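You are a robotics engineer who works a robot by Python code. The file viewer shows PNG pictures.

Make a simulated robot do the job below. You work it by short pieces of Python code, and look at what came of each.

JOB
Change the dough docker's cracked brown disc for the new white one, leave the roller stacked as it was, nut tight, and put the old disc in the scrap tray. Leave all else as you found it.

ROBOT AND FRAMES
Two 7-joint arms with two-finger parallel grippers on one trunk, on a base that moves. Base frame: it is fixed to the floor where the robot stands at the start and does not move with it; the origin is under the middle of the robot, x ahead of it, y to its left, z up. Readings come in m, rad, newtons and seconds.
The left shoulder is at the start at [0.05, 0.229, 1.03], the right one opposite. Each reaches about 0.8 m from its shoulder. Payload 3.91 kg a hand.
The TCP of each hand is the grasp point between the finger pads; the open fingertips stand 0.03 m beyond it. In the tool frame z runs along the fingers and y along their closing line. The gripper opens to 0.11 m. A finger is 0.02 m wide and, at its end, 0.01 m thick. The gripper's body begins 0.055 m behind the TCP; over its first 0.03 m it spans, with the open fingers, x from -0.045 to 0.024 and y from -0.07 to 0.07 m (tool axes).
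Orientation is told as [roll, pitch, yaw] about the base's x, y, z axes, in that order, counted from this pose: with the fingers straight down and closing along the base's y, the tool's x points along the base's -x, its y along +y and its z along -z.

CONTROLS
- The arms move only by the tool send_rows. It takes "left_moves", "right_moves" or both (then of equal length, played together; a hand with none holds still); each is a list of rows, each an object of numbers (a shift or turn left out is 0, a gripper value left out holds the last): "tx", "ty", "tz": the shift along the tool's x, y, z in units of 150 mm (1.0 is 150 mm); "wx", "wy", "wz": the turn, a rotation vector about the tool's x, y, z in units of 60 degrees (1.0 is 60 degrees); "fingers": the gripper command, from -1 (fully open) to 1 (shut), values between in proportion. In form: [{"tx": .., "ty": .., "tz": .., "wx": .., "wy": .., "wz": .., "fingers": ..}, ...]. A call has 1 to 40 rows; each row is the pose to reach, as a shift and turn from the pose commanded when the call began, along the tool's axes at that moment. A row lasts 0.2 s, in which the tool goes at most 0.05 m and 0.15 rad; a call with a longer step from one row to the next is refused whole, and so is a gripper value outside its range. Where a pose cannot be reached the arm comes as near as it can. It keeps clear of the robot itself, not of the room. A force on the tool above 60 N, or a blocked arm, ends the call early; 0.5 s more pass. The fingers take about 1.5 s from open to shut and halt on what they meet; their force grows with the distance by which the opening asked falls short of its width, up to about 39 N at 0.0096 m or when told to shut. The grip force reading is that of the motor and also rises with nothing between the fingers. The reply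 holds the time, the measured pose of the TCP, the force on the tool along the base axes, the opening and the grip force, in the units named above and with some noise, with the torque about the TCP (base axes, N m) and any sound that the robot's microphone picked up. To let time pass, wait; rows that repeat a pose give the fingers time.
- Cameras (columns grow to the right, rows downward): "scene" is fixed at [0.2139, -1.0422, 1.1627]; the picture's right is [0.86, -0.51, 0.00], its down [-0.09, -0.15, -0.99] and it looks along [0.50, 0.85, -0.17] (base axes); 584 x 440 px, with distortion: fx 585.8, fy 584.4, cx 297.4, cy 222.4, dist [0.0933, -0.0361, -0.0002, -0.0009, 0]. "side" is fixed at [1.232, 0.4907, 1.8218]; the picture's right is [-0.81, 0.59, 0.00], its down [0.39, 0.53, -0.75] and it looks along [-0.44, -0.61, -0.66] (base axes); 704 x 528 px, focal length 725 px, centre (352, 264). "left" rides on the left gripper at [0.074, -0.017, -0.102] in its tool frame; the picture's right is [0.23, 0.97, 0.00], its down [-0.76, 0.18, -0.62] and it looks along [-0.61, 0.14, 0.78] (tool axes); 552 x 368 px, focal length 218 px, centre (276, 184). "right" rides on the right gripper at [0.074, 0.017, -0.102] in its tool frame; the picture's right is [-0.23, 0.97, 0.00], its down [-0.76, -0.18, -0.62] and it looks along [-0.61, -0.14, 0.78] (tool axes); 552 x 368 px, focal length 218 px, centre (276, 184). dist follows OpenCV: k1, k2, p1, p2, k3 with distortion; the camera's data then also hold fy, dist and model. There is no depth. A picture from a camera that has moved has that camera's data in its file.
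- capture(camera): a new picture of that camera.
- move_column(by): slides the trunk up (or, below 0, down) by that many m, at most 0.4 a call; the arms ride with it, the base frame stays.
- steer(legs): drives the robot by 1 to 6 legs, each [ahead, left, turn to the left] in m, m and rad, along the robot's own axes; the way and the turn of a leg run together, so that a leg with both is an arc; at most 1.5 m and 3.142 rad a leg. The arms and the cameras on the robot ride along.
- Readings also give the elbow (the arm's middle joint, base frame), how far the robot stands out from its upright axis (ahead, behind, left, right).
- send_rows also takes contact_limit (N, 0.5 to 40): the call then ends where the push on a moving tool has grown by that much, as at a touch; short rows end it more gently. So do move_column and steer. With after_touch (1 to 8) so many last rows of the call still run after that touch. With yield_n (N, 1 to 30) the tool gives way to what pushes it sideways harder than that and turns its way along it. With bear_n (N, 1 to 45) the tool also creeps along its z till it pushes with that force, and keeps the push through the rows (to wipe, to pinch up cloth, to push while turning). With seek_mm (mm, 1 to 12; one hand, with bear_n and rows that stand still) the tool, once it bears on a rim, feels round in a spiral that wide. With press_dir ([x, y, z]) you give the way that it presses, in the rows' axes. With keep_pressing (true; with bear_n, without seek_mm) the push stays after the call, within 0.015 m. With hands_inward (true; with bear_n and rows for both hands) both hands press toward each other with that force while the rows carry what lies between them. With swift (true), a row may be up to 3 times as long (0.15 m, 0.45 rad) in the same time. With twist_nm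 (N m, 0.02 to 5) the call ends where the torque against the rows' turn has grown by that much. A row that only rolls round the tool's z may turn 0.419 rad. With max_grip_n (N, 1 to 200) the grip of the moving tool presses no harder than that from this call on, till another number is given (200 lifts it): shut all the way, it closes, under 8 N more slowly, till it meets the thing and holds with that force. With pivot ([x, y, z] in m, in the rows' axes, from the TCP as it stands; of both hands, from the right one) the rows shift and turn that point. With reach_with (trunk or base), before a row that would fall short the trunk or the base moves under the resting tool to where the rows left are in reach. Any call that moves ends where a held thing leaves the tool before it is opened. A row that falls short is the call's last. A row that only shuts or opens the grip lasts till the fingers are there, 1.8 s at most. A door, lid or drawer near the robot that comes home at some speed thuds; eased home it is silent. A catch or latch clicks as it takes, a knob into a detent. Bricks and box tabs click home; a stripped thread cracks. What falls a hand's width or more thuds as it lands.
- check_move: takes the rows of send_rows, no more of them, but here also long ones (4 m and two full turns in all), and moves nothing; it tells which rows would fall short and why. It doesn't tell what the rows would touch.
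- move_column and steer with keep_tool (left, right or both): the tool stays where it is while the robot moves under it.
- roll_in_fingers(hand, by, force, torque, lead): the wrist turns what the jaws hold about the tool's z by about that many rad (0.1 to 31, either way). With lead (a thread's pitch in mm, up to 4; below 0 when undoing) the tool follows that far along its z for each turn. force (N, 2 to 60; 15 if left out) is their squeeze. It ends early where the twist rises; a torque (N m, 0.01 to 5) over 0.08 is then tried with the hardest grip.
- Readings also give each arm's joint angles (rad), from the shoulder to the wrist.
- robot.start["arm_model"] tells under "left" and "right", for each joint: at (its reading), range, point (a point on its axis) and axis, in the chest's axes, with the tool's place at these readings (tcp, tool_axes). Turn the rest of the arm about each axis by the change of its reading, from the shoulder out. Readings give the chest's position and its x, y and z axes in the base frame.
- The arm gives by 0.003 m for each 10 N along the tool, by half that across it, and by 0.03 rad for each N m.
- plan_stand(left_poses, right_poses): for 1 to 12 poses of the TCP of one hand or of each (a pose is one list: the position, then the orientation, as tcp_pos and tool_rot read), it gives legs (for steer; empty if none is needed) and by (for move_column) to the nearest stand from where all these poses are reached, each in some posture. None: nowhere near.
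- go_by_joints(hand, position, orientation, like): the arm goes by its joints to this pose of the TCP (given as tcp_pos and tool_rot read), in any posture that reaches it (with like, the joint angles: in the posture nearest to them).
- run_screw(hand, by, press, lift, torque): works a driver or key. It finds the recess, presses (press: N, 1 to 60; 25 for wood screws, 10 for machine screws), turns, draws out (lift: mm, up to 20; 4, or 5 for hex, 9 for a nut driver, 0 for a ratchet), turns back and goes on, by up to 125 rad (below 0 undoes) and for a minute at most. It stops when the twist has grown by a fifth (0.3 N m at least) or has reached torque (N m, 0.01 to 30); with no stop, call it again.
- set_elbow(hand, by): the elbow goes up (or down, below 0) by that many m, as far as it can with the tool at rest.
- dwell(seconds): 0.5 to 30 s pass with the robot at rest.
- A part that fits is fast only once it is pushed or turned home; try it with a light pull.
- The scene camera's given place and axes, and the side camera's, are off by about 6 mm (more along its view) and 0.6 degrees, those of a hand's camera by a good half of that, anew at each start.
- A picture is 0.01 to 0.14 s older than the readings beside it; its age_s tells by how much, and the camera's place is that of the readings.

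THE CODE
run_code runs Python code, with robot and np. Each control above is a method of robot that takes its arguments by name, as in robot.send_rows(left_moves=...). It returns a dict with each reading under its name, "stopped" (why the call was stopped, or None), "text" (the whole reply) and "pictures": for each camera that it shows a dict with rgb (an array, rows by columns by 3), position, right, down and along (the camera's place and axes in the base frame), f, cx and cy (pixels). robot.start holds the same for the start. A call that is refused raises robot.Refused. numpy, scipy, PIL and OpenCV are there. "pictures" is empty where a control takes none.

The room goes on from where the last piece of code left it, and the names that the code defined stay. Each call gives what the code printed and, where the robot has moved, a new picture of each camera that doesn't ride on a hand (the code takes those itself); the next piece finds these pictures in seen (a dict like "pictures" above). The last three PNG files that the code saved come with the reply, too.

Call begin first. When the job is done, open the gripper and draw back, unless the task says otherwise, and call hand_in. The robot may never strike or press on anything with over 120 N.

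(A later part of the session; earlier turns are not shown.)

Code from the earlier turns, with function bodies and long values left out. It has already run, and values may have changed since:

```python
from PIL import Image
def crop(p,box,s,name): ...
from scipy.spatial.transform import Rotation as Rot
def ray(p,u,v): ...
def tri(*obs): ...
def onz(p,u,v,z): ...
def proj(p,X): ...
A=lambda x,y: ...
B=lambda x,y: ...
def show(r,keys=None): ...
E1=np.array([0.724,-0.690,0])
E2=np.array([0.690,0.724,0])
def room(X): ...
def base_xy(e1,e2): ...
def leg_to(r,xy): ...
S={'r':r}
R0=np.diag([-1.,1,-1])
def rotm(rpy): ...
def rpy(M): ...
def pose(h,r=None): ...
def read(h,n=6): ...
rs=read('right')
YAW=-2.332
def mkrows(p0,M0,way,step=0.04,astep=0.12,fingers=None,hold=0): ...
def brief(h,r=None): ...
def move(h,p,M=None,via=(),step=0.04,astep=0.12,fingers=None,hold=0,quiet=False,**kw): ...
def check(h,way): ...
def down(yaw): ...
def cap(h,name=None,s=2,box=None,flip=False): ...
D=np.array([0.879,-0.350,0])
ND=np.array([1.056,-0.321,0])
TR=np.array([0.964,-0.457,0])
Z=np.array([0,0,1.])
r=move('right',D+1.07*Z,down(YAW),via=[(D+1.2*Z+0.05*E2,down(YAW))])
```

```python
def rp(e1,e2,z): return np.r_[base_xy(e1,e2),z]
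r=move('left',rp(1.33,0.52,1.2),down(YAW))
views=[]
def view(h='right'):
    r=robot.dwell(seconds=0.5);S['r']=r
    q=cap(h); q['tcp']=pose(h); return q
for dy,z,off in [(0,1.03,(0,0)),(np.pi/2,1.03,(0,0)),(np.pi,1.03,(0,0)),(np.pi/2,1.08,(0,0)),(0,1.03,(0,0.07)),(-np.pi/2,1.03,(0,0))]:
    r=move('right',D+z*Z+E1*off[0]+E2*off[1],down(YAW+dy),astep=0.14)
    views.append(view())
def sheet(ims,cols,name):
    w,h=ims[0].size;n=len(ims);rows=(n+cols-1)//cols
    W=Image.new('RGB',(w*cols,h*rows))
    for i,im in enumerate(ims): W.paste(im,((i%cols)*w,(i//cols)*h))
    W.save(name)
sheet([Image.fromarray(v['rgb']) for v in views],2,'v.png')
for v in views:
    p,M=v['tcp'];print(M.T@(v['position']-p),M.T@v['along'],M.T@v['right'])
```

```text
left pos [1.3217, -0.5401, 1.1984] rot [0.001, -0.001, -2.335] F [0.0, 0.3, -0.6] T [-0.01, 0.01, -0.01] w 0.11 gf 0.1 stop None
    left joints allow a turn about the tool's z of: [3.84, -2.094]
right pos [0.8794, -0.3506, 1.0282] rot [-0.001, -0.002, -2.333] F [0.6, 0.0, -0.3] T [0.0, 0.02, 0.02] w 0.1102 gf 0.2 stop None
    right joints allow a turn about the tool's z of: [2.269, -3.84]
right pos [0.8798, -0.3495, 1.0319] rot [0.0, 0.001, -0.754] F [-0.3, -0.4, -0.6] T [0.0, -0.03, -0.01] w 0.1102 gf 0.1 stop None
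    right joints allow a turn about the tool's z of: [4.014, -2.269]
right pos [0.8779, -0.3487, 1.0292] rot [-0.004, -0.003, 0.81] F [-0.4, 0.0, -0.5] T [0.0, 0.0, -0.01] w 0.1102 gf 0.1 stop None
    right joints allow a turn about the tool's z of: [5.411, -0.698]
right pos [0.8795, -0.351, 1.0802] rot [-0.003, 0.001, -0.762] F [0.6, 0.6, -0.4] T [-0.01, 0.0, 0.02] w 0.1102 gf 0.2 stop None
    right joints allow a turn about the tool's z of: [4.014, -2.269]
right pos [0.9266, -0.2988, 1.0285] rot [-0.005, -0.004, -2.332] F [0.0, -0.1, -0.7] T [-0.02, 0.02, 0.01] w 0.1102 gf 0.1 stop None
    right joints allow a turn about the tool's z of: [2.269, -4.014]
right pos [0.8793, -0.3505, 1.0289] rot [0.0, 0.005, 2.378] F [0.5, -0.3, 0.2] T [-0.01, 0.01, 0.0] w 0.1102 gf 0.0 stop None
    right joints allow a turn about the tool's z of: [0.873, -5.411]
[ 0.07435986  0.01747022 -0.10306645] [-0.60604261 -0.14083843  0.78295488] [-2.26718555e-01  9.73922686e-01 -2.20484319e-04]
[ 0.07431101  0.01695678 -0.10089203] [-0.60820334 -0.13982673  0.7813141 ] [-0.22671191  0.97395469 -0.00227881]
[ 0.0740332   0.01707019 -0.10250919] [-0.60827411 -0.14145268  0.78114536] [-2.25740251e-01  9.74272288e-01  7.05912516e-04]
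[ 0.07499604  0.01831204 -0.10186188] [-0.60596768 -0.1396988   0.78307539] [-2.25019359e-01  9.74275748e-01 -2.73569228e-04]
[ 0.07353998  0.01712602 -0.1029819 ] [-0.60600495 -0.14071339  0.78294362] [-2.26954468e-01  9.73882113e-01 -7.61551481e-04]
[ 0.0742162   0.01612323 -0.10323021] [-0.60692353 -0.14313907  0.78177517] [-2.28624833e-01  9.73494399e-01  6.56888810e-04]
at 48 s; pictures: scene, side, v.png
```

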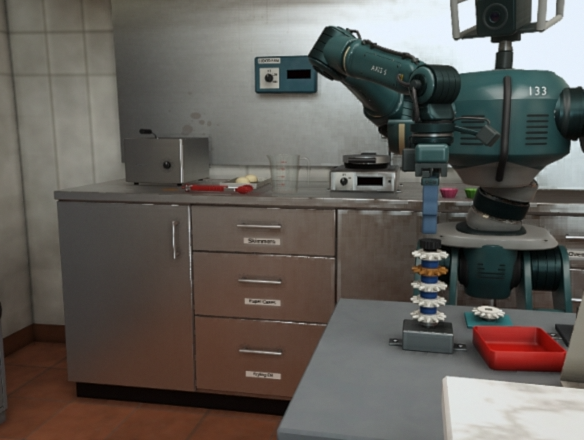

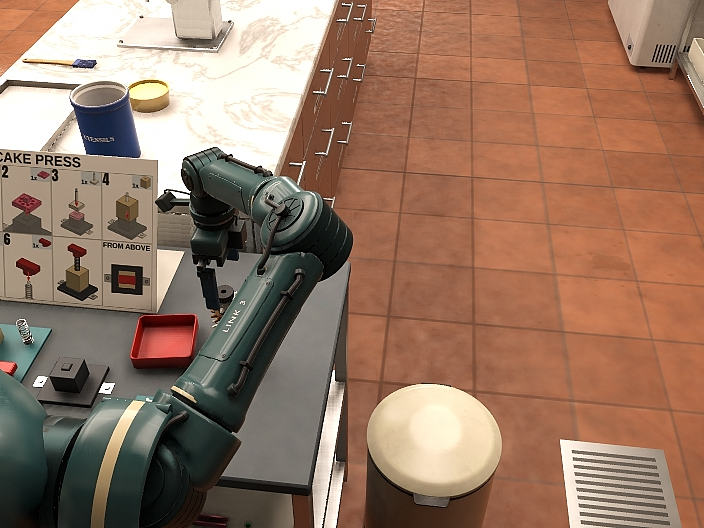

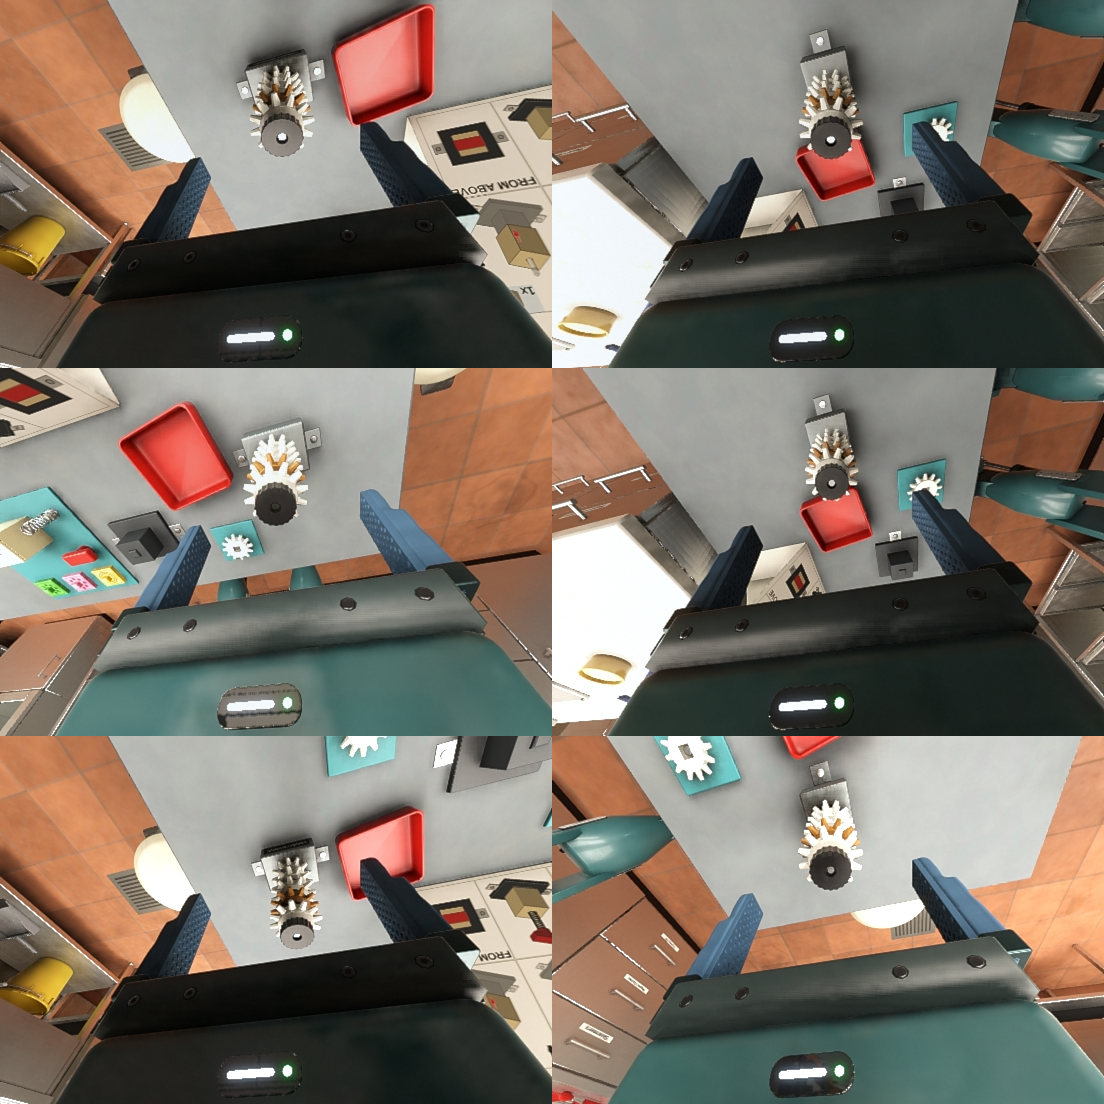

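```python
vs=[view() for i in range(6)]
for v in vs: print(v['position'],v['along'],v['tcp'][0])
ims=[]
from PIL import ImageDraw
def zoom(q,c,half,s,marks=None,grid=10):
    x0,y0=int(round(c[0]))-half,int(round(c[1]))-half
    a=q['rgb'] if isinstance(q,dict) else q
    im=Image.fromarray(a).crop((x0,y0,x0+2*half,y0+2*half)).resize((2*half*s,2*half*s),Image.BICUBIC)
    d=ImageDraw.Draw(im)
    if grid:
        for g in range((x0//grid+1)*grid,x0+2*half,grid):
            X=(g-x0+0.5)*s;d.line([X,0,X,6],fill=(0,255,0));d.text((X-8,7),str(g),fill=(0,255,0))
        for g in range((y0//grid+1)*grid,y0+2*half,grid):
            Y=(g-y0+0.5)*s;d.line([0,Y,6,Y],fill=(0,255,0));d.text((8,Y-5),str(g),fill=(0,255,0))
    if marks is not None:
        for m in np.atleast_2d(marks):
            X,Y=(m[0]-x0+0.5)*s,(m[1]-y0+0.5)*s;d.ellipse([X-1.5,Y-1.5,X+1.5,Y+1.5],fill=(255,0,255))
    return im
for v in views:
    c=proj(v,D+0.96*Z)[0]; ims.append(zoom(v,c,45,5))
sheet(ims,3,'v.png')
```

```text
[ 0.9216 -0.4125  1.1327] [-0.3395  0.5185 -0.7848] [ 0.8791 -0.3501  1.0291]
[ 0.9216 -0.4125  1.1327] [-0.3394  0.5185 -0.7848] [ 0.8791 -0.3501  1.029 ]
[ 0.9216 -0.4125  1.1327] [-0.3394  0.5186 -0.7848] [ 0.8792 -0.3501  1.029 ]
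[ 0.9217 -0.4126  1.1327] [-0.3395  0.5185 -0.7848] [ 0.8792 -0.3502  1.029 ]
[ 0.9216 -0.4126  1.1327] [-0.3395  0.5186 -0.7847] [ 0.8792 -0.3502  1.029 ]
[ 0.9216 -0.4125  1.1327] [-0.3395  0.5185 -0.7848] [ 0.8792 -0.3502  1.029 ]
at 51 s; pictures: scene, side, v.png
```

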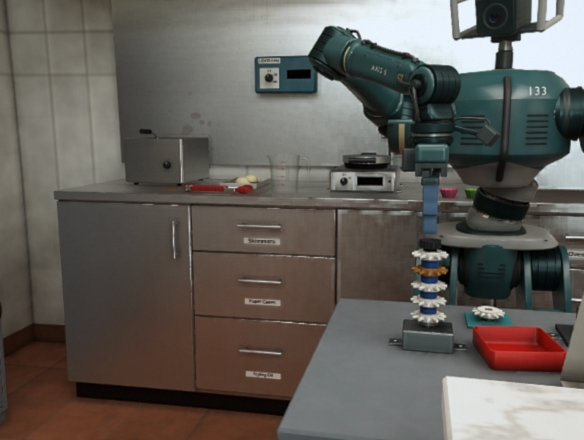

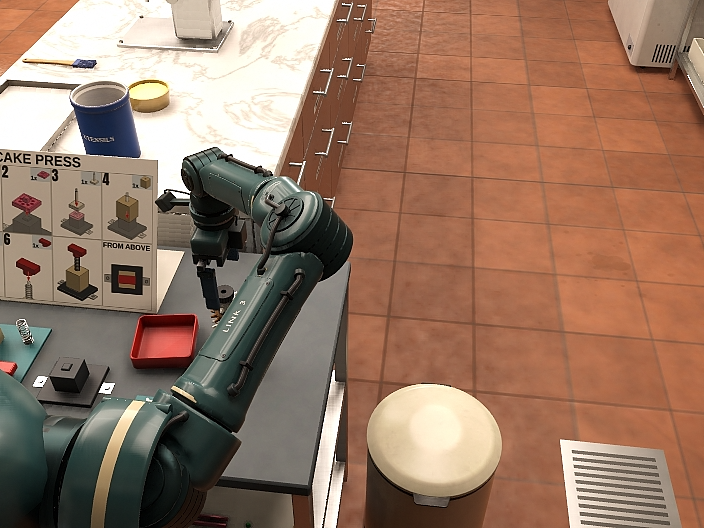

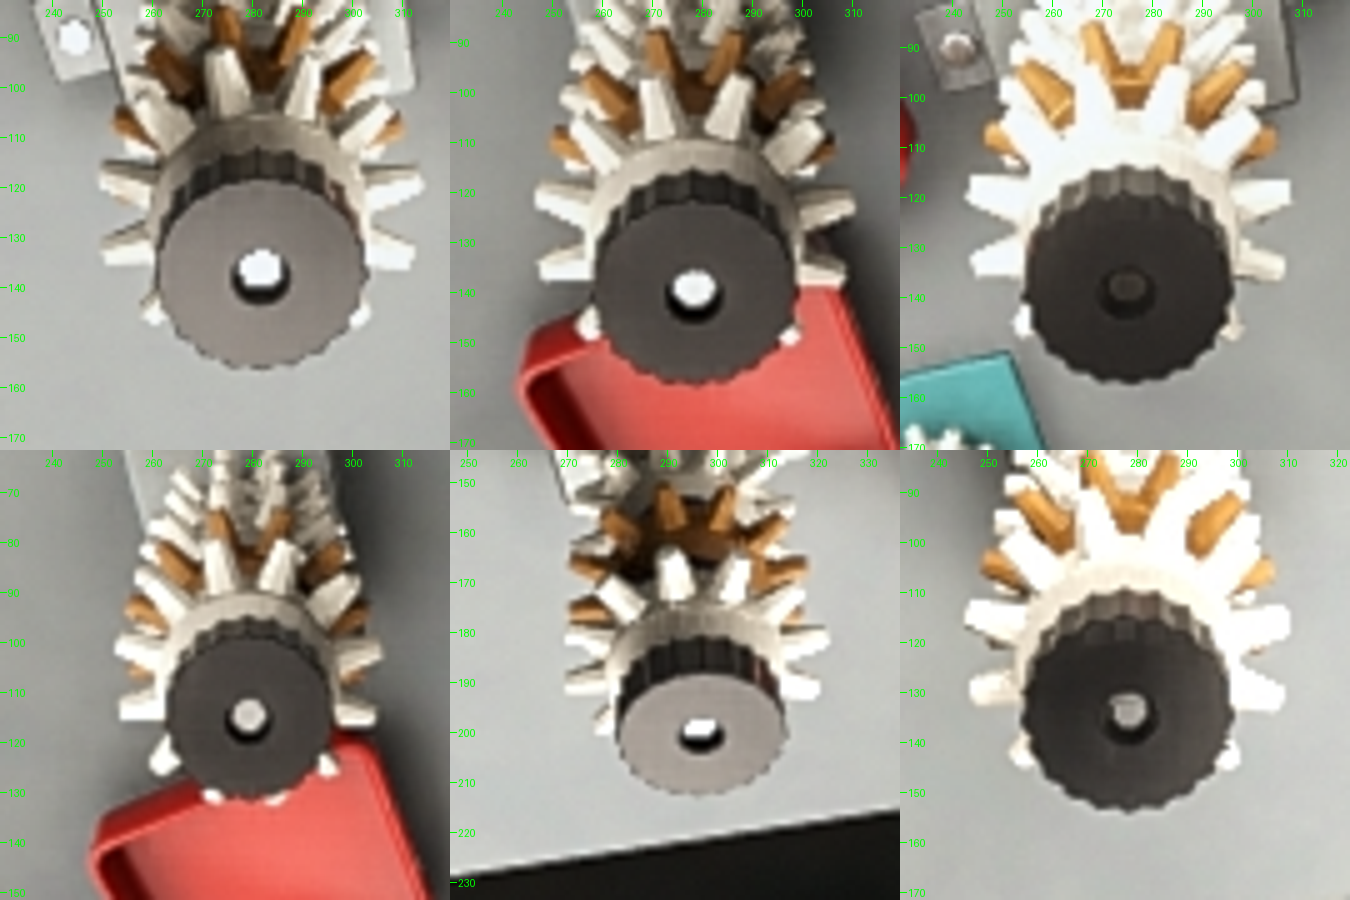

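```python
nutpx=[(281.5,137.7),(278.4,140.2),(274.8,138.5),(279.2,115.6),(296.6,200.3),(278,136.6)]
X,e=tri(*[(v,*p) for v,p in zip(views,nutpx)]);print(X,e)
BL=np.array([0.840,-0.317,0.797]);BR=np.array([0.917,-0.388,0.797])
ims=[]
for b in (BL,BR):
  for v in views:
    c=proj(v,b)[0]; ims.append(zoom(v,c,14,8,grid=5))
sheet(ims,6,'v.png')
```

```text
[ 0.88176518 -0.3507737   0.97995361] [0.0027, 0.001, 0.0027, 0.002, 0.0011, 0.0021]
at 51 s; pictures: v.png
```

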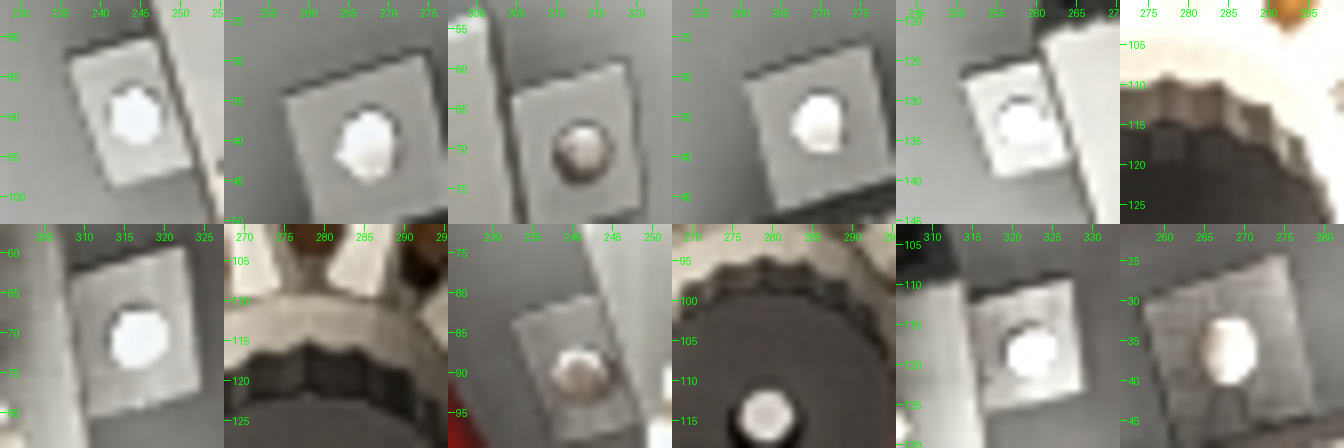

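```python
from scipy.optimize import least_squares
obs=[(0,i,p) for i,p in enumerate(nutpx)]+[(1,0,(244.3,89.8)),(1,1,(267.3,40.5)),(1,2,(313.2,70.5)),(1,3,(269.6,35.7)),(1,4,(258.4,133)),
  (2,0,(316.7,70.6)),(2,2,(240.7,90)),(2,4,(322.5,118.4)),(2,5,(268,36))]
def camM(q): return np.c_[q['right'],q['down'],q['along']]
CT=np.mean([v['tcp'][1].T@(v['position']-v['tcp'][0]) for v in views],0)
CR=Rot.from_matrix([v['tcp'][1].T@camM(v) for v in views]).mean().as_matrix()
print(CT,CR)
def corr(q,c,src='cam'):
    if src=='cam': C=camM(q);p=np.array(q['position'])
    else: C=q['tcp'][1]@CR;p=q['tcp'][0]+q['tcp'][1]@CT
    C2=C@Rot.from_rotvec(c[3:6]).as_matrix()
    o=dict(q);o.update(position=p+C@c[:3],right=C2[:,0],down=C2[:,1],along=C2[:,2],cx=q['cx']-0.5,cy=q['cy']-0.5);return o
for src in ('tcp','cam'):
    def res(x):
        c=x[:6];pts=x[6:].reshape(-1,3)
        rr=[proj(corr(views[i],c,src),pts[k])[0]-p for k,i,p in obs]
        return np.r_[np.concatenate(rr)/0.4,c[:3]/0.003,c[3:]/0.006]
    so=least_squares(res,np.r_[np.zeros(6),X,BL,BR],x_scale=0.001)
    print(src,np.round(so.x,4),np.round(so.fun[:-6]*0.4,1), np.sqrt(np.mean((so.fun[:-6]*0.4)**2)))
    print(np.round(np.sqrt(np.diag(np.linalg.inv(so.jac.T@so.jac))),4))
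```

```text
[ 0.07424271  0.01717641 -0.10242361] [[-2.26639140e-01 -7.61784837e-01 -6.06892546e-01]
 [ 9.73978733e-01 -1.77491328e-01 -1.40933514e-01]
 [-3.57149789e-04 -6.23041484e-01  7.82188712e-01]]
tcp [-2.500e-03 -3.200e-03 -2.000e-03 -3.100e-03  7.000e-04 -7.700e-03
  8.808e-01 -3.516e-01  9.742e-01  8.415e-01 -3.166e-01  7.990e-01
  9.197e-01 -3.878e-01  7.982e-01] [-0.1  0.3  0.  -0.7 -0.6  0.6  0.2 -0.5  0.4  0.2  0.3 -0.2 -0.1  0.5
  0.2 -0.1 -0.6  0.1  0.1 -0.2 -0.1 -0.2  0.2  0.1 -0.3  0.1  0.2 -0.5
  0.3  0.5] 0.34117553323119254
[0.0005 0.002  0.0024 0.0033 0.0026 0.0031 0.0002 0.0002 0.0031 0.0004
 0.0004 0.004  0.0004 0.0005 0.0039]
cam [-2.100e-03 -2.800e-03 -1.400e-03 -8.400e-03 -7.000e-04 -6.600e-03
  8.812e-01 -3.509e-01  9.777e-01  8.432e-01 -3.171e-01  8.087e-01
  9.192e-01 -3.860e-01  8.091e-01] [-1.  -0.1  0.5 -0.3 -0.4  0.8 -0.4  0.2  0.2  0.1  0.9 -0.6 -0.3  0.2
  0.3 -0.6 -0.4 -0.1 -0.1  0.6  0.   0.1 -0.1 -0.3 -0.1  0.2  0.2 -0.1
  0.6  0.1] 0.41579495288840557
[0.0004 0.002  0.0024 0.0033 0.0026 0.0031 0.0001 0.0001 0.0031 0.0004
 0.0004 0.0039 0.0004 0.0004 0.0038]
at 51 s; pictures: none, as the robot has not moved
```

```python
D=np.array([0.881,-0.3513,0])
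r=move('right',ND+1.05*Z,down(YAW),astep=0.14)
views2=[]
for dy,z,off in [(0,0.89,(0,0)),(0,0.90,(0,-0.04)),(np.pi/2,0.90,(0,0)),(-np.pi/2,0.91,(0,0))]:
    r=move('right',ND+z*Z+E1*off[0]+E2*off[1],down(YAW+dy),astep=0.14)
    views2.append(view())
r=move('right',ND+0.92*Z,down(YAW),astep=0.14)
cal=so.x[:6]
sheet([zoom(v,proj(corr(v,cal),ND+0.82*Z)[0],50,6) for v in views2],2,'v.png')
sheet([Image.fromarray(v['rgb']) for v in views2],2,'w.png')
```

```text
right pos [1.0565, -0.3214, 1.0523] rot [-0.005, -0.002, -2.329] F [0.3, 0.3, -0.3] T [-0.03, -0.03, 0.02] w 0.1102 gf 0.0 stop None
    right joints allow a turn about the tool's z of: [2.269, -4.363]
right pos [1.0574, -0.32, 0.8901] rot [0.005, 0.004, -2.334] F [-0.6, -0.5, 0.3] T [0.02, 0.03, 0.01] w 0.1102 gf 0.1 stop None
    right joints allow a turn about the tool's z of: [1.745, -4.363]
right pos [1.0267, -0.3491, 0.9009] rot [-0.003, 0.005, -2.336] F [0.6, 0.1, -1.2] T [-0.02, -0.02, 0.0] w 0.1102 gf 0.1 stop None
    right joints allow a turn about the tool's z of: [1.92, -4.189]
right pos [1.0583, -0.3217, 0.8994] rot [-0.007, -0.001, -0.764] F [0.5, 0.4, -0.8] T [0.01, 0.01, 0.01] w 0.1102 gf 0.1 stop None
    right joints allow a turn about the tool's z of: [3.142, -2.793]
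right pos [1.0556, -0.3208, 0.9073] rot [-0.006, 0.002, 2.384] F [0.4, 0.3, -0.9] T [0.0, -0.01, 0.02] w 0.1102 gf 0.0 stop None
    right joints allow a turn about the tool's z of: [0.0, -5.934]
right pos [1.0548, -0.3222, 0.9223] rot [-0.001, 0.001, -2.33] F [-1.3, -0.3, 0.5] T [0.01, 0.02, -0.03] w 0.1102 gf 0.0 stop None
    right joints allow a turn about the tool's z of: [1.571, -4.363]
at 69 s; pictures: scene, side, v.png, w.png
```

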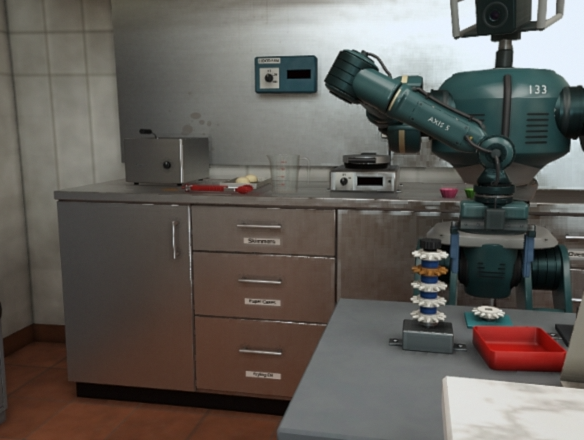

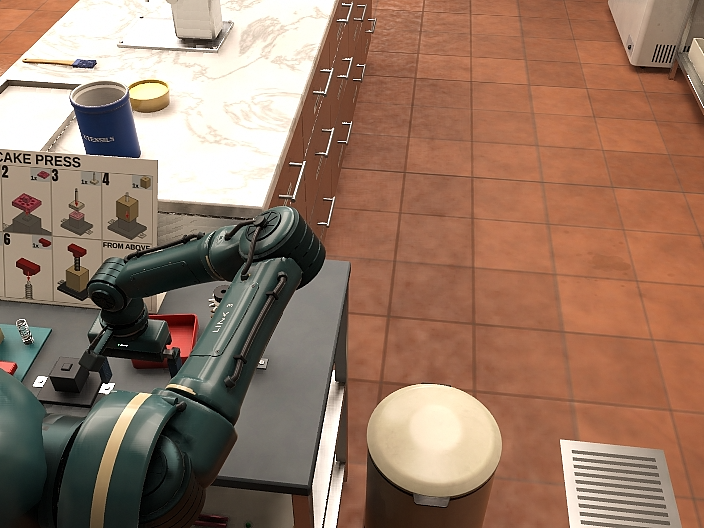

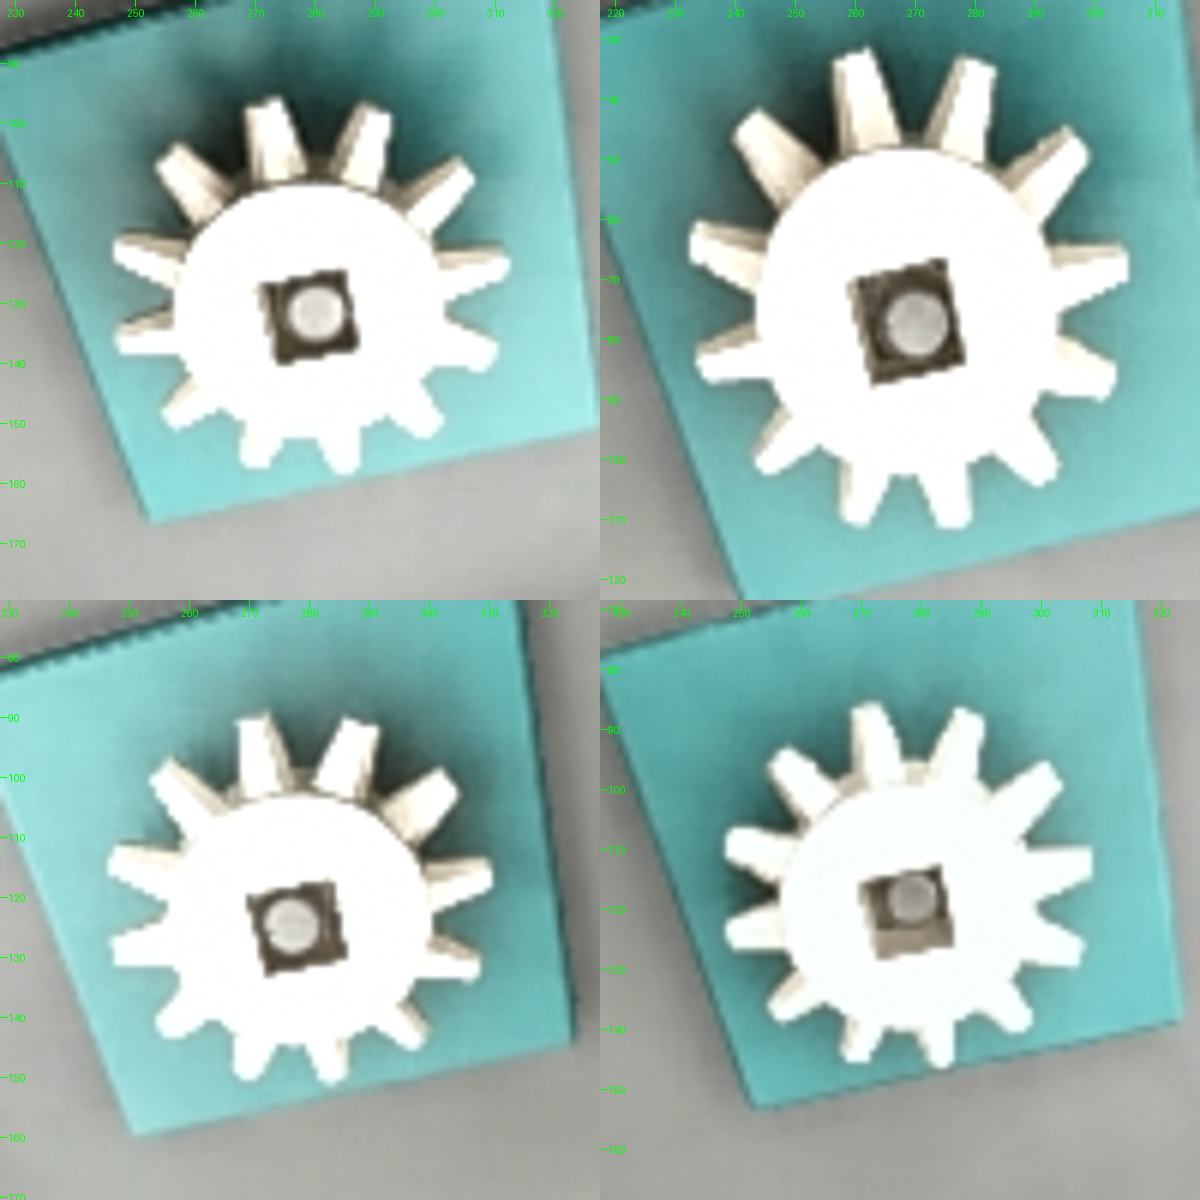

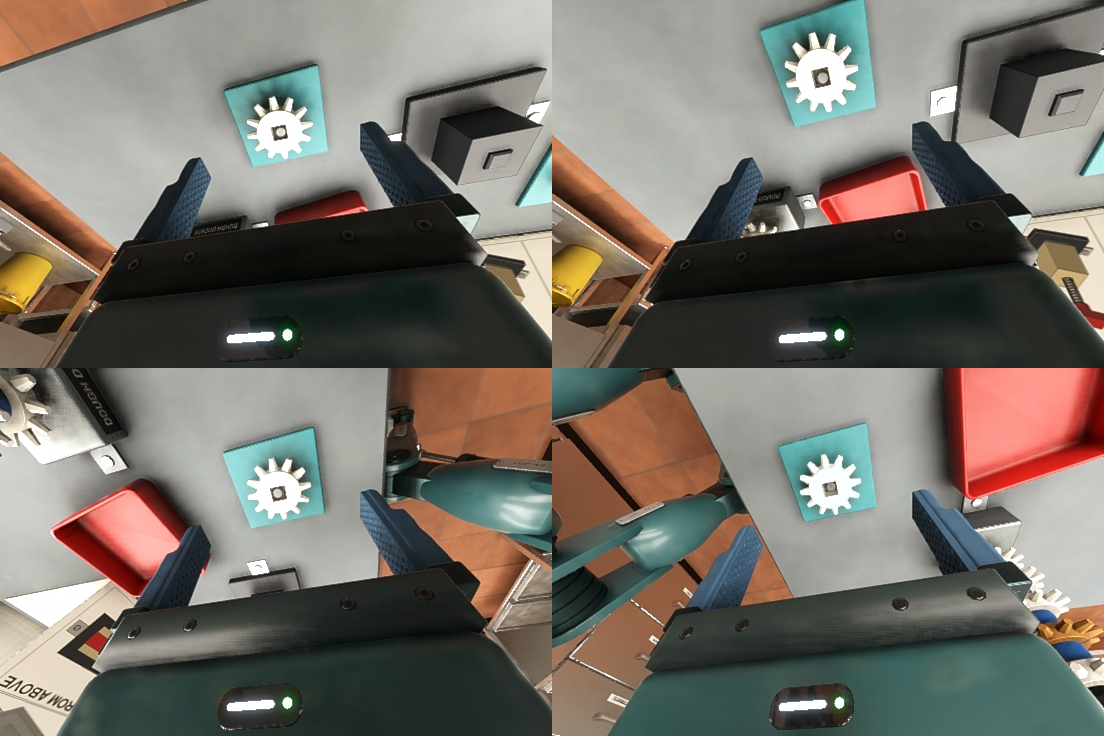

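```python
matpx=[[(224,89),(318,64),(327,151),(252,166)],[(207,29),(312,-1),(324,107),(244,126)],[(223,82),(315,58),(324,144),(251,160)],[(226,78),(315,54),(324,139),(252,153)]]
ims=[zoom(v,c,10,10,grid=5) for v,cs in zip(views2,matpx) for c in cs]
ims+=[zoom(views2[3],c,10,10,grid=5) for c in [(198,159),(210,177),(363,124),(361,149)]]
sheet(ims,4,'v.png')
sheet([zoom(views2[3],(185,190),50,6),zoom(views2[3],(390,160),50,6)],2,'w.png')
```

```text
at 69 s; pictures: v.png, w.png
```

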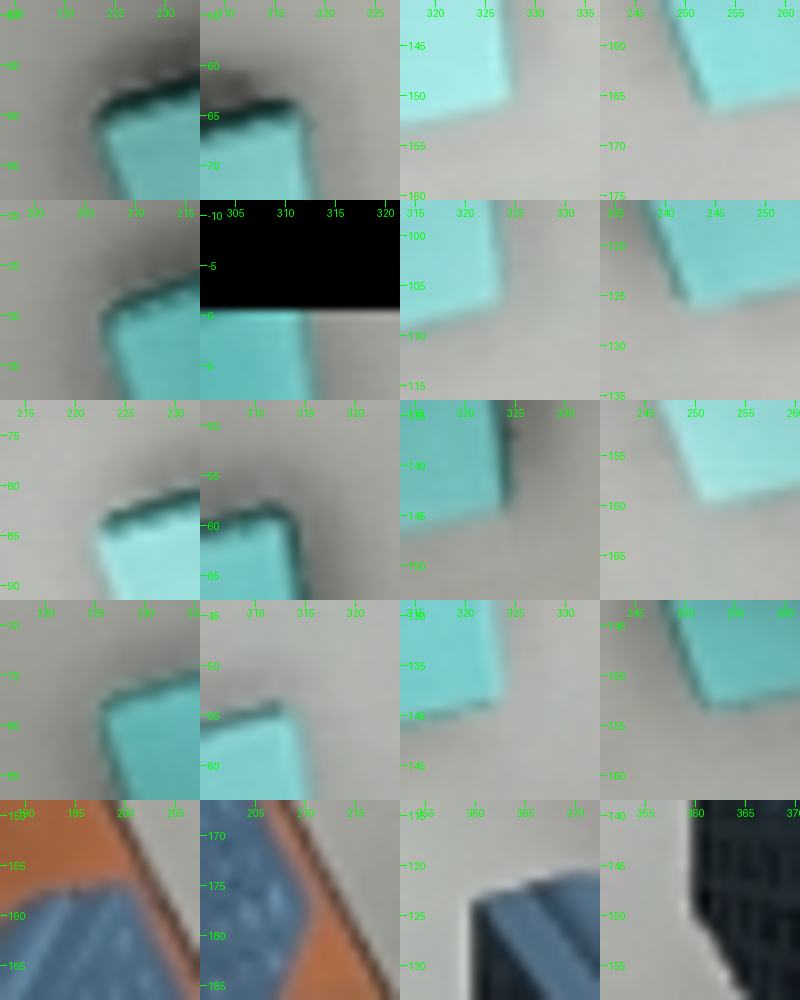

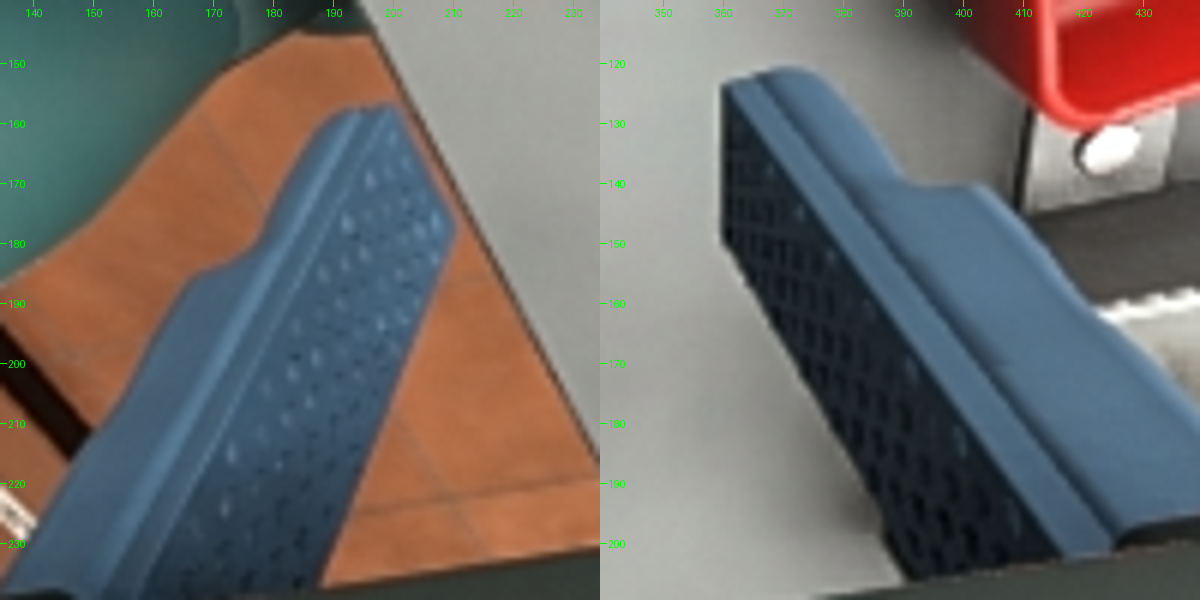

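```python
allv=views+views2
mat=[[(223.3,90.5),(317.2,65),(327.5,150.6),(252.3,166.7)],[(207,30.5),None,(323.8,107),(242.5,126.6)],[(222,85),(313,59),(323.7,144),(250.8,160)],[(225.6,78.5),(313.5,55),(323.6,138.7),(251.8,153.3)]]
hole=[[(270.5,126.3),(285,124.3),(287.3,137.3),(273.7,140.3)],[(258.3,70),(275.2,66.3),(278.3,83.8),(262.7,87.8)],[(269.5,119.5),(284,117.2),(286.3,130.3),(272.7,133.2)],[(269.5,115.3),(283.3,112.7),(285.5,125.7),(272.5,128.5)]]
shift=[0,0,-1,1]
obs2=list(obs)
for j in range(4):
    for k in range(4):
        kk=(k+shift[j])%4
        if mat[j][k]: obs2.append((3+kk,6+j,mat[j][k]))
        obs2.append((7+kk,6+j,hole[j][k]))
pts0=np.array([tri(*[(corr(allv[i],cal),*p) for k,i,p in obs2 if k==n])[0] for n in range(11)])
tips=np.array([[0.01,-0.0551,0.03],[-0.01,-0.0551,0.03],[0.01,0.0551,0.03],[-0.01,0.0551,0.03]]);tippx=np.array([(200.3,156.5),(210.8,177.5),(359.5,123.3),(359.5,149.5)])
toolcam=dict(position=CT,right=CR[:,0],down=CR[:,1],along=CR[:,2],f=217.8,cx=276.,cy=184.)
for src in ('tcp','cam'):
  for usetips in (0,1):
    def res(x):
        c=x[:6];pts=x[6:].reshape(-1,3);cv=[corr(v,c,src) for v in allv]
        rr=[proj(cv[i],pts[k])[0]-p for k,i,p in obs2]
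        return np.r_[np.concatenate(rr)/0.4,usetips*(proj(corr(toolcam,c),tips)-tippx).ravel()/0.7,c[:3]/0.003,c[3:]/0.006]
    so=least_squares(res,np.r_[np.zeros(6),pts0.ravel()],x_scale=0.001)
    print(src,usetips,np.round(so.x[:6],4), np.sqrt(np.mean((so.fun[:-14]*0.4)**2)),np.round((proj(corr(toolcam,so.x[:6]),tips)-tippx).ravel(),1))
    print(np.round([room(p) for p in so.x[6:].reshape(-1,3)],4).tolist())
```

```text
tcp 0 [-0.0003 -0.0041 -0.0036 -0.0072 -0.014   0.0107] 0.45743477077033556 [ 0.9  3.1  2.   3.3 -0.9  1.3 -0.6  1.5]
[[0.88, 0.353, 0.974], [0.827, 0.353, 0.8], [0.933, 0.352, 0.798], [0.948, 0.535, 0.8], [1.028, 0.535, 0.8], [1.028, 0.456, 0.801], [0.948, 0.456, 0.801], [0.981, 0.503, 0.821], [0.993, 0.502, 0.821], [0.993, 0.49, 0.821], [0.98, 0.49, 0.821]]
tcp 1 [-0.0005 -0.0023 -0.0041 -0.004  -0.0121  0.0074] 0.48145502173444304 [ 1.   1.2  2.   1.5 -1.3 -0.2 -1.   0.1]
[[0.88, 0.353, 0.976], [0.827, 0.353, 0.801], [0.933, 0.353, 0.8], [0.948, 0.535, 0.802], [1.027, 0.535, 0.802], [1.027, 0.456, 0.803], [0.948, 0.456, 0.803], [0.981, 0.503, 0.823], [0.993, 0.502, 0.823], [0.993, 0.49, 0.823], [0.98, 0.49, 0.823]]
cam 0 [-0.0018 -0.0016 -0.0047 -0.0053 -0.0022 -0.0054] 0.412289761021489 [ 1.  -1.   1.6 -0.5 -1.3 -0.  -1.5  0.1]
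[[0.88, 0.354, 0.978], [0.828, 0.352, 0.804], [0.933, 0.354, 0.805], [0.948, 0.533, 0.803], [1.027, 0.535, 0.803], [1.028, 0.456, 0.805], [0.949, 0.454, 0.804], [0.981, 0.502, 0.824], [0.993, 0.502, 0.824], [0.993, 0.489, 0.825], [0.981, 0.489, 0.824]]
cam 1 [-0.0018 -0.0019 -0.0032 -0.003  -0.0025 -0.0049] 0.4202093645081154 [ 0.3 -0.3  1.1  0.4 -0.4  0.4 -0.7  0.7]
[[0.88, 0.354, 0.977], [0.828, 0.352, 0.802], [0.933, 0.354, 0.803], [0.948, 0.533, 0.802], [1.026, 0.535, 0.802], [1.028, 0.456, 0.804], [0.949, 0.454, 0.803], [0.981, 0.502, 0.824], [0.993, 0.502, 0.823], [0.993, 0.489, 0.824], [0.981, 0.489, 0.823]]
at 69 s; pictures: none, as the robot has not moved
```

```python
cal=so.x[:6].copy();pts=so.x[6:].reshape(-1,3)
D=np.r_[pts[0,:2],0];ND=np.r_[pts[7:11].mean(0)[:2],0]
print(D,ND,pts[0,2],pts[7:11,2].mean(), [np.linalg.norm(pts[7+k]-pts[7+(k+1)%4]) for k in range(4)])
Mt=down(YAW)@Rot.from_rotvec([0,-np.pi/4,0]).as_matrix()
print(Mt[:,2]@E2)
way=[(D+0.16*E2+1.02*Z,down(YAW)),(D+0.12*E2+1.0*Z,Mt),(D+0.07*E2+0.97*Z,Mt)]
print(check('right',way))
r=move('right',*way[-1],via=way[:-1]);vside=view()
vc=corr(vside,cal)
zs=np.arange(0.84,0.981,0.01)
zoom(vside,proj(vc,D+0.93*Z)[0],75,7,marks=proj(vc,D+zs[:,None]*Z)).rotate(180).save('v.png')
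```

```text
[ 0.88112427 -0.35094443  0.        ] [ 1.05620974 -0.32212893  0.        ] 0.9767901780760263 0.8234430171474113 [np.float64(0.012413742601003105), np.float64(0.012221770320985545), np.float64(0.012396026344170469), np.float64(0.012695556974755223)]
-0.707204346819308
every row is in reach
right pos [0.9294, -0.2998, 0.9689] rot [0.001, -0.788, -2.339] F [-0.3, -0.2, 0.6] T [-0.05, 0.02, 0.0] w 0.1102 gf 0.1 stop None
    right joints allow a turn about the tool's z of: [2.793, -5.236]
at 72 s; pictures: scene, side, v.png
```

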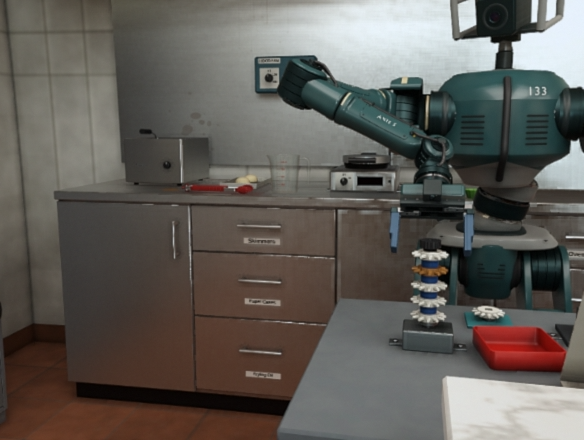

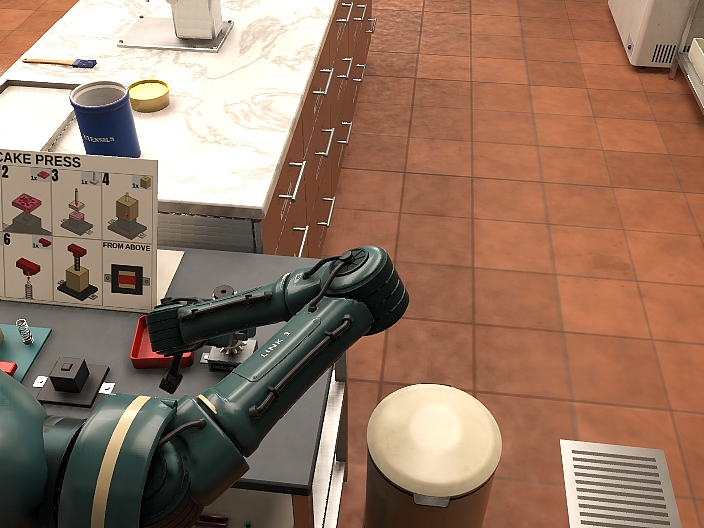

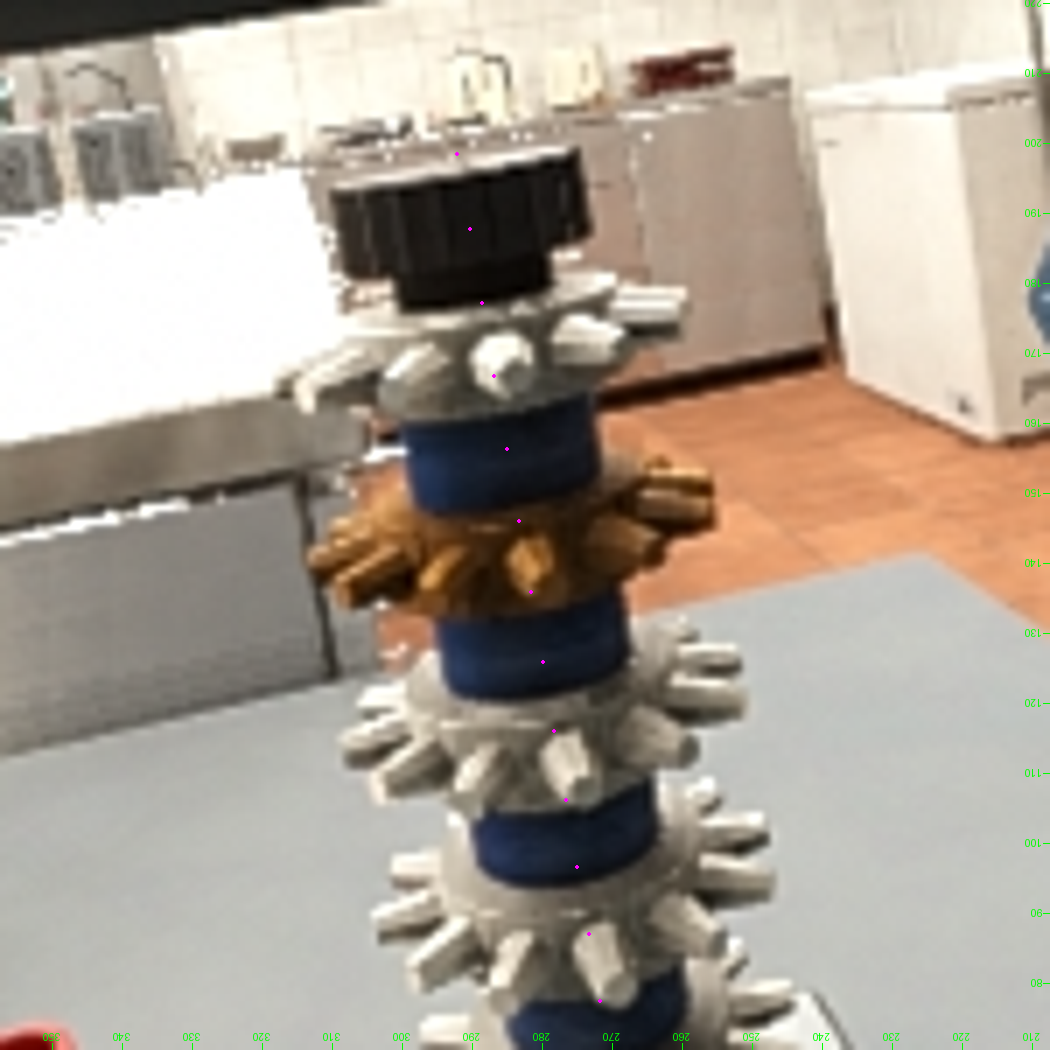

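```python
def fing(w): return float(np.clip(1-2*w/0.11,-1,1))
SP_DISC=rp(0.875,0.50,0);SP_SPC=rp(0.785,0.52,0);SP_NUT=rp(0.775,0.45,0)
r=move('right',SP_DISC+1.0*Z,down(YAW),via=[(D+0.13*E2+1.0*Z,Mt)],fingers=fing(0.05))
r=move('right',SP_DISC+0.85*Z,down(YAW))
r=move('right',SP_DISC+0.82*Z,down(YAW),step=0.0015,contact_limit=3)
v=view();brief('right')
def campose(q):
    M=camM(q)@CR.T;return np.array(q['position'])-M@CT,M
print(campose(v)[0],rpy(campose(v)[1]))
```

```text
right pos [0.9793, -0.2406, 1.0017] rot [0.004, -0.001, -2.327] F [0.0, 0.3, -0.3] T [0.0, 0.0, -0.01] w 0.05 gf 0.0 stop None
    right joints allow a turn about the tool's z of: [1.745, -4.189]
right pos [0.9785, -0.2409, 0.8482] rot [-0.004, 0.006, -2.336] F [0.4, 1.4, -0.3] T [0.0, 0.0, 0.03] w 0.05 gf 0.1 stop None
    right joints allow a turn about the tool's z of: [1.571, -4.363]
right pos [0.9774, -0.2412, 0.8296] rot [-0.003, -0.005, -2.336] F [-0.9, -0.2, 1.2] T [-0.01, -0.02, -0.01] w 0.05 gf 0.0 stop stopped in row 15 (right hand): the force on the tool changed by as much as was asked; the commanded pose now lies on the row's line, as far along as the tool got
    right joints allow a turn about the tool's z of: [1.745, -4.363] | stopped in row 15 (right hand): the force on the tool changed by as much as was asked; the commanded pose now lies on the row's line, as far along as the tool got
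right pos [0.9774, -0.2412, 0.8296] rot [-0.003, -0.005, -2.336] F [0.8, 0.1, 1.2] T [-0.01, 0.0, -0.01] w 0.05 gf 0.0 stop None
[ 0.97737382 -0.24229555  0.82932736] [-0.00252813 -0.00552873 -2.3342999 ]
at 80 s; pictures: scene, side
```

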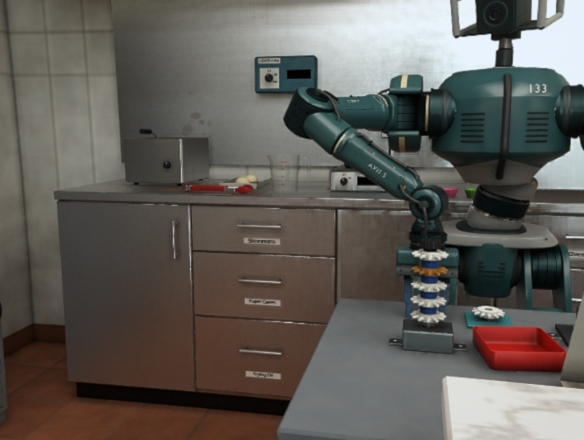

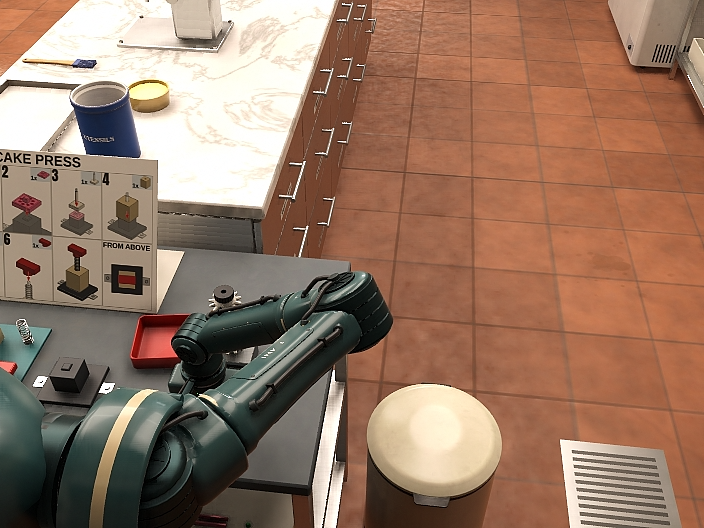

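```python
r=move('right',SP_DISC+1.03*Z,down(YAW))
r=move('right',D+1.03*Z,down(YAW))
def nudge(d,rv=(0,0,0),h='right',n=1,hold=0,fingers=None,**kw):
    p0,M0=pose(h);M=Rot.from_rotvec(rv).as_matrix()@M0
    L=max(np.linalg.norm(d),1e-9)
    rows=mkrows(p0,M0,[(p0+np.array(d),M)],step=min(0.04,L/n*1.0001),astep=0.12,fingers=fingers,hold=hold)
    r=robot.send_rows(**{h+'_moves':rows},**kw);S['r']=r;return r
for d in [(0,0,0)]+[(0.001,0,0)]*4+[(-0.001,0,0)]*4+[(0,0,-0.002)]*4:
    nudge(d);v=cap('right');pc,Mc=campose(v);pt,Mt_=pose('right')
    print(d,np.round((pc-D-1.03*Z)*1000,2),np.round((pt-D-1.03*Z)*1000,2),np.round(rpy(Mc),4),np.round(rpy(Mt_),4))
```

```text
right pos [0.9754, -0.2416, 1.0306] rot [0.009, 0.0, -2.326] F [0.0, 0.9, 0.5] T [-0.03, -0.02, -0.01] w 0.05 gf 0.1 stop None
    right joints allow a turn about the tool's z of: [1.92, -4.189]
right pos [0.8838, -0.3515, 1.0291] rot [-0.008, 0.005, -2.335] F [-0.3, 0.5, 0.8] T [0.01, 0.05, -0.01] w 0.05 gf 0.0 stop None
    right joints allow a turn about the tool's z of: [2.269, -3.84]
(0, 0, 0) [ 2.82 -0.8  -0.91] [ 2.88 -0.46 -1.1 ] [-6.7000e-03  1.5000e-03 -2.3347e+00] [-0.008  0.004 -2.337]
(0.001, 0, 0) [ 2.82 -0.67 -0.73] [ 2.88 -0.26 -0.9 ] [-6.7000e-03  3.0000e-04 -2.3351e+00] [-0.008  0.004 -2.337]
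(0.001, 0, 0) [ 3.75 -0.9  -1.79] [ 2.68 -0.96  0.3 ] [-8.1000e-03  1.0000e-04 -2.3363e+00] [-8.000e-03  2.000e-03 -2.337e+00]
(0.001, 0, 0) [ 4.44  0.15 -0.26] [ 4.18  0.34 -0.6 ] [-7.300e-03  2.300e-03 -2.337e+00] [-0.008  0.004 -2.337]
(0.001, 0, 0) [ 5.95 -0.72 -2.04] [ 6.58 -0.66 -1.1 ] [-8.4000e-03 -5.0000e-04 -2.3349e+00] [-8.000e-03  2.000e-03 -2.337e+00]
(-0.001, 0, 0) [ 4.31 -1.39 -0.23] [ 4.28 -0.96  0.1 ] [-8.3000e-03  7.0000e-04 -2.3355e+00] [-0.008  0.004 -2.337]
(-0.001, 0, 0) [ 2.91 -0.3  -0.3 ] [ 3.98 -0.26 -0.4 ] [-8.6000e-03  4.0000e-04 -2.3369e+00] [-0.008  0.004 -2.339]
(-0.001, 0, 0) [ 2.94  0.75 -0.4 ] [ 1.58 -0.56 -1.3 ] [-9.0000e-03  5.0000e-04 -2.3358e+00] [-0.008  0.004 -2.337]
(-0.001, 0, 0) [ 1.57 -0.87 -1.83] [ 1.38 -0.96 -0.5 ] [-8.6000e-03  1.9000e-03 -2.3358e+00] [-0.008  0.004 -2.337]
(0, 0, -0.002) [ 2.38 -1.04 -3.43] [ 2.08  0.54 -3.  ] [-7.9000e-03  6.0000e-04 -2.3369e+00] [-8.000e-03  2.000e-03 -2.337e+00]
(0, 0, -0.002) [ 2.22 -0.02 -5.62] [ 1.18  0.44 -4.8 ] [-8.0000e-03  2.0000e-03 -2.3356e+00] [-8.000e-03  2.000e-03 -2.339e+00]
(0, 0, -0.002) [ 1.04 -0.35 -7.06] [ 2.68 -0.56 -6.4 ] [-7.4000e-03  9.0000e-04 -2.3369e+00] [-0.008  0.004 -2.337]
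(0, 0, -0.002) [  1.97  -0.5  -10.3 ] [ 1.38  0.24 -8.3 ] [-8.5000e-03  1.7000e-03 -2.3356e+00] [-0.008  0.004 -2.337]
at 89 s; pictures: scene, side
```

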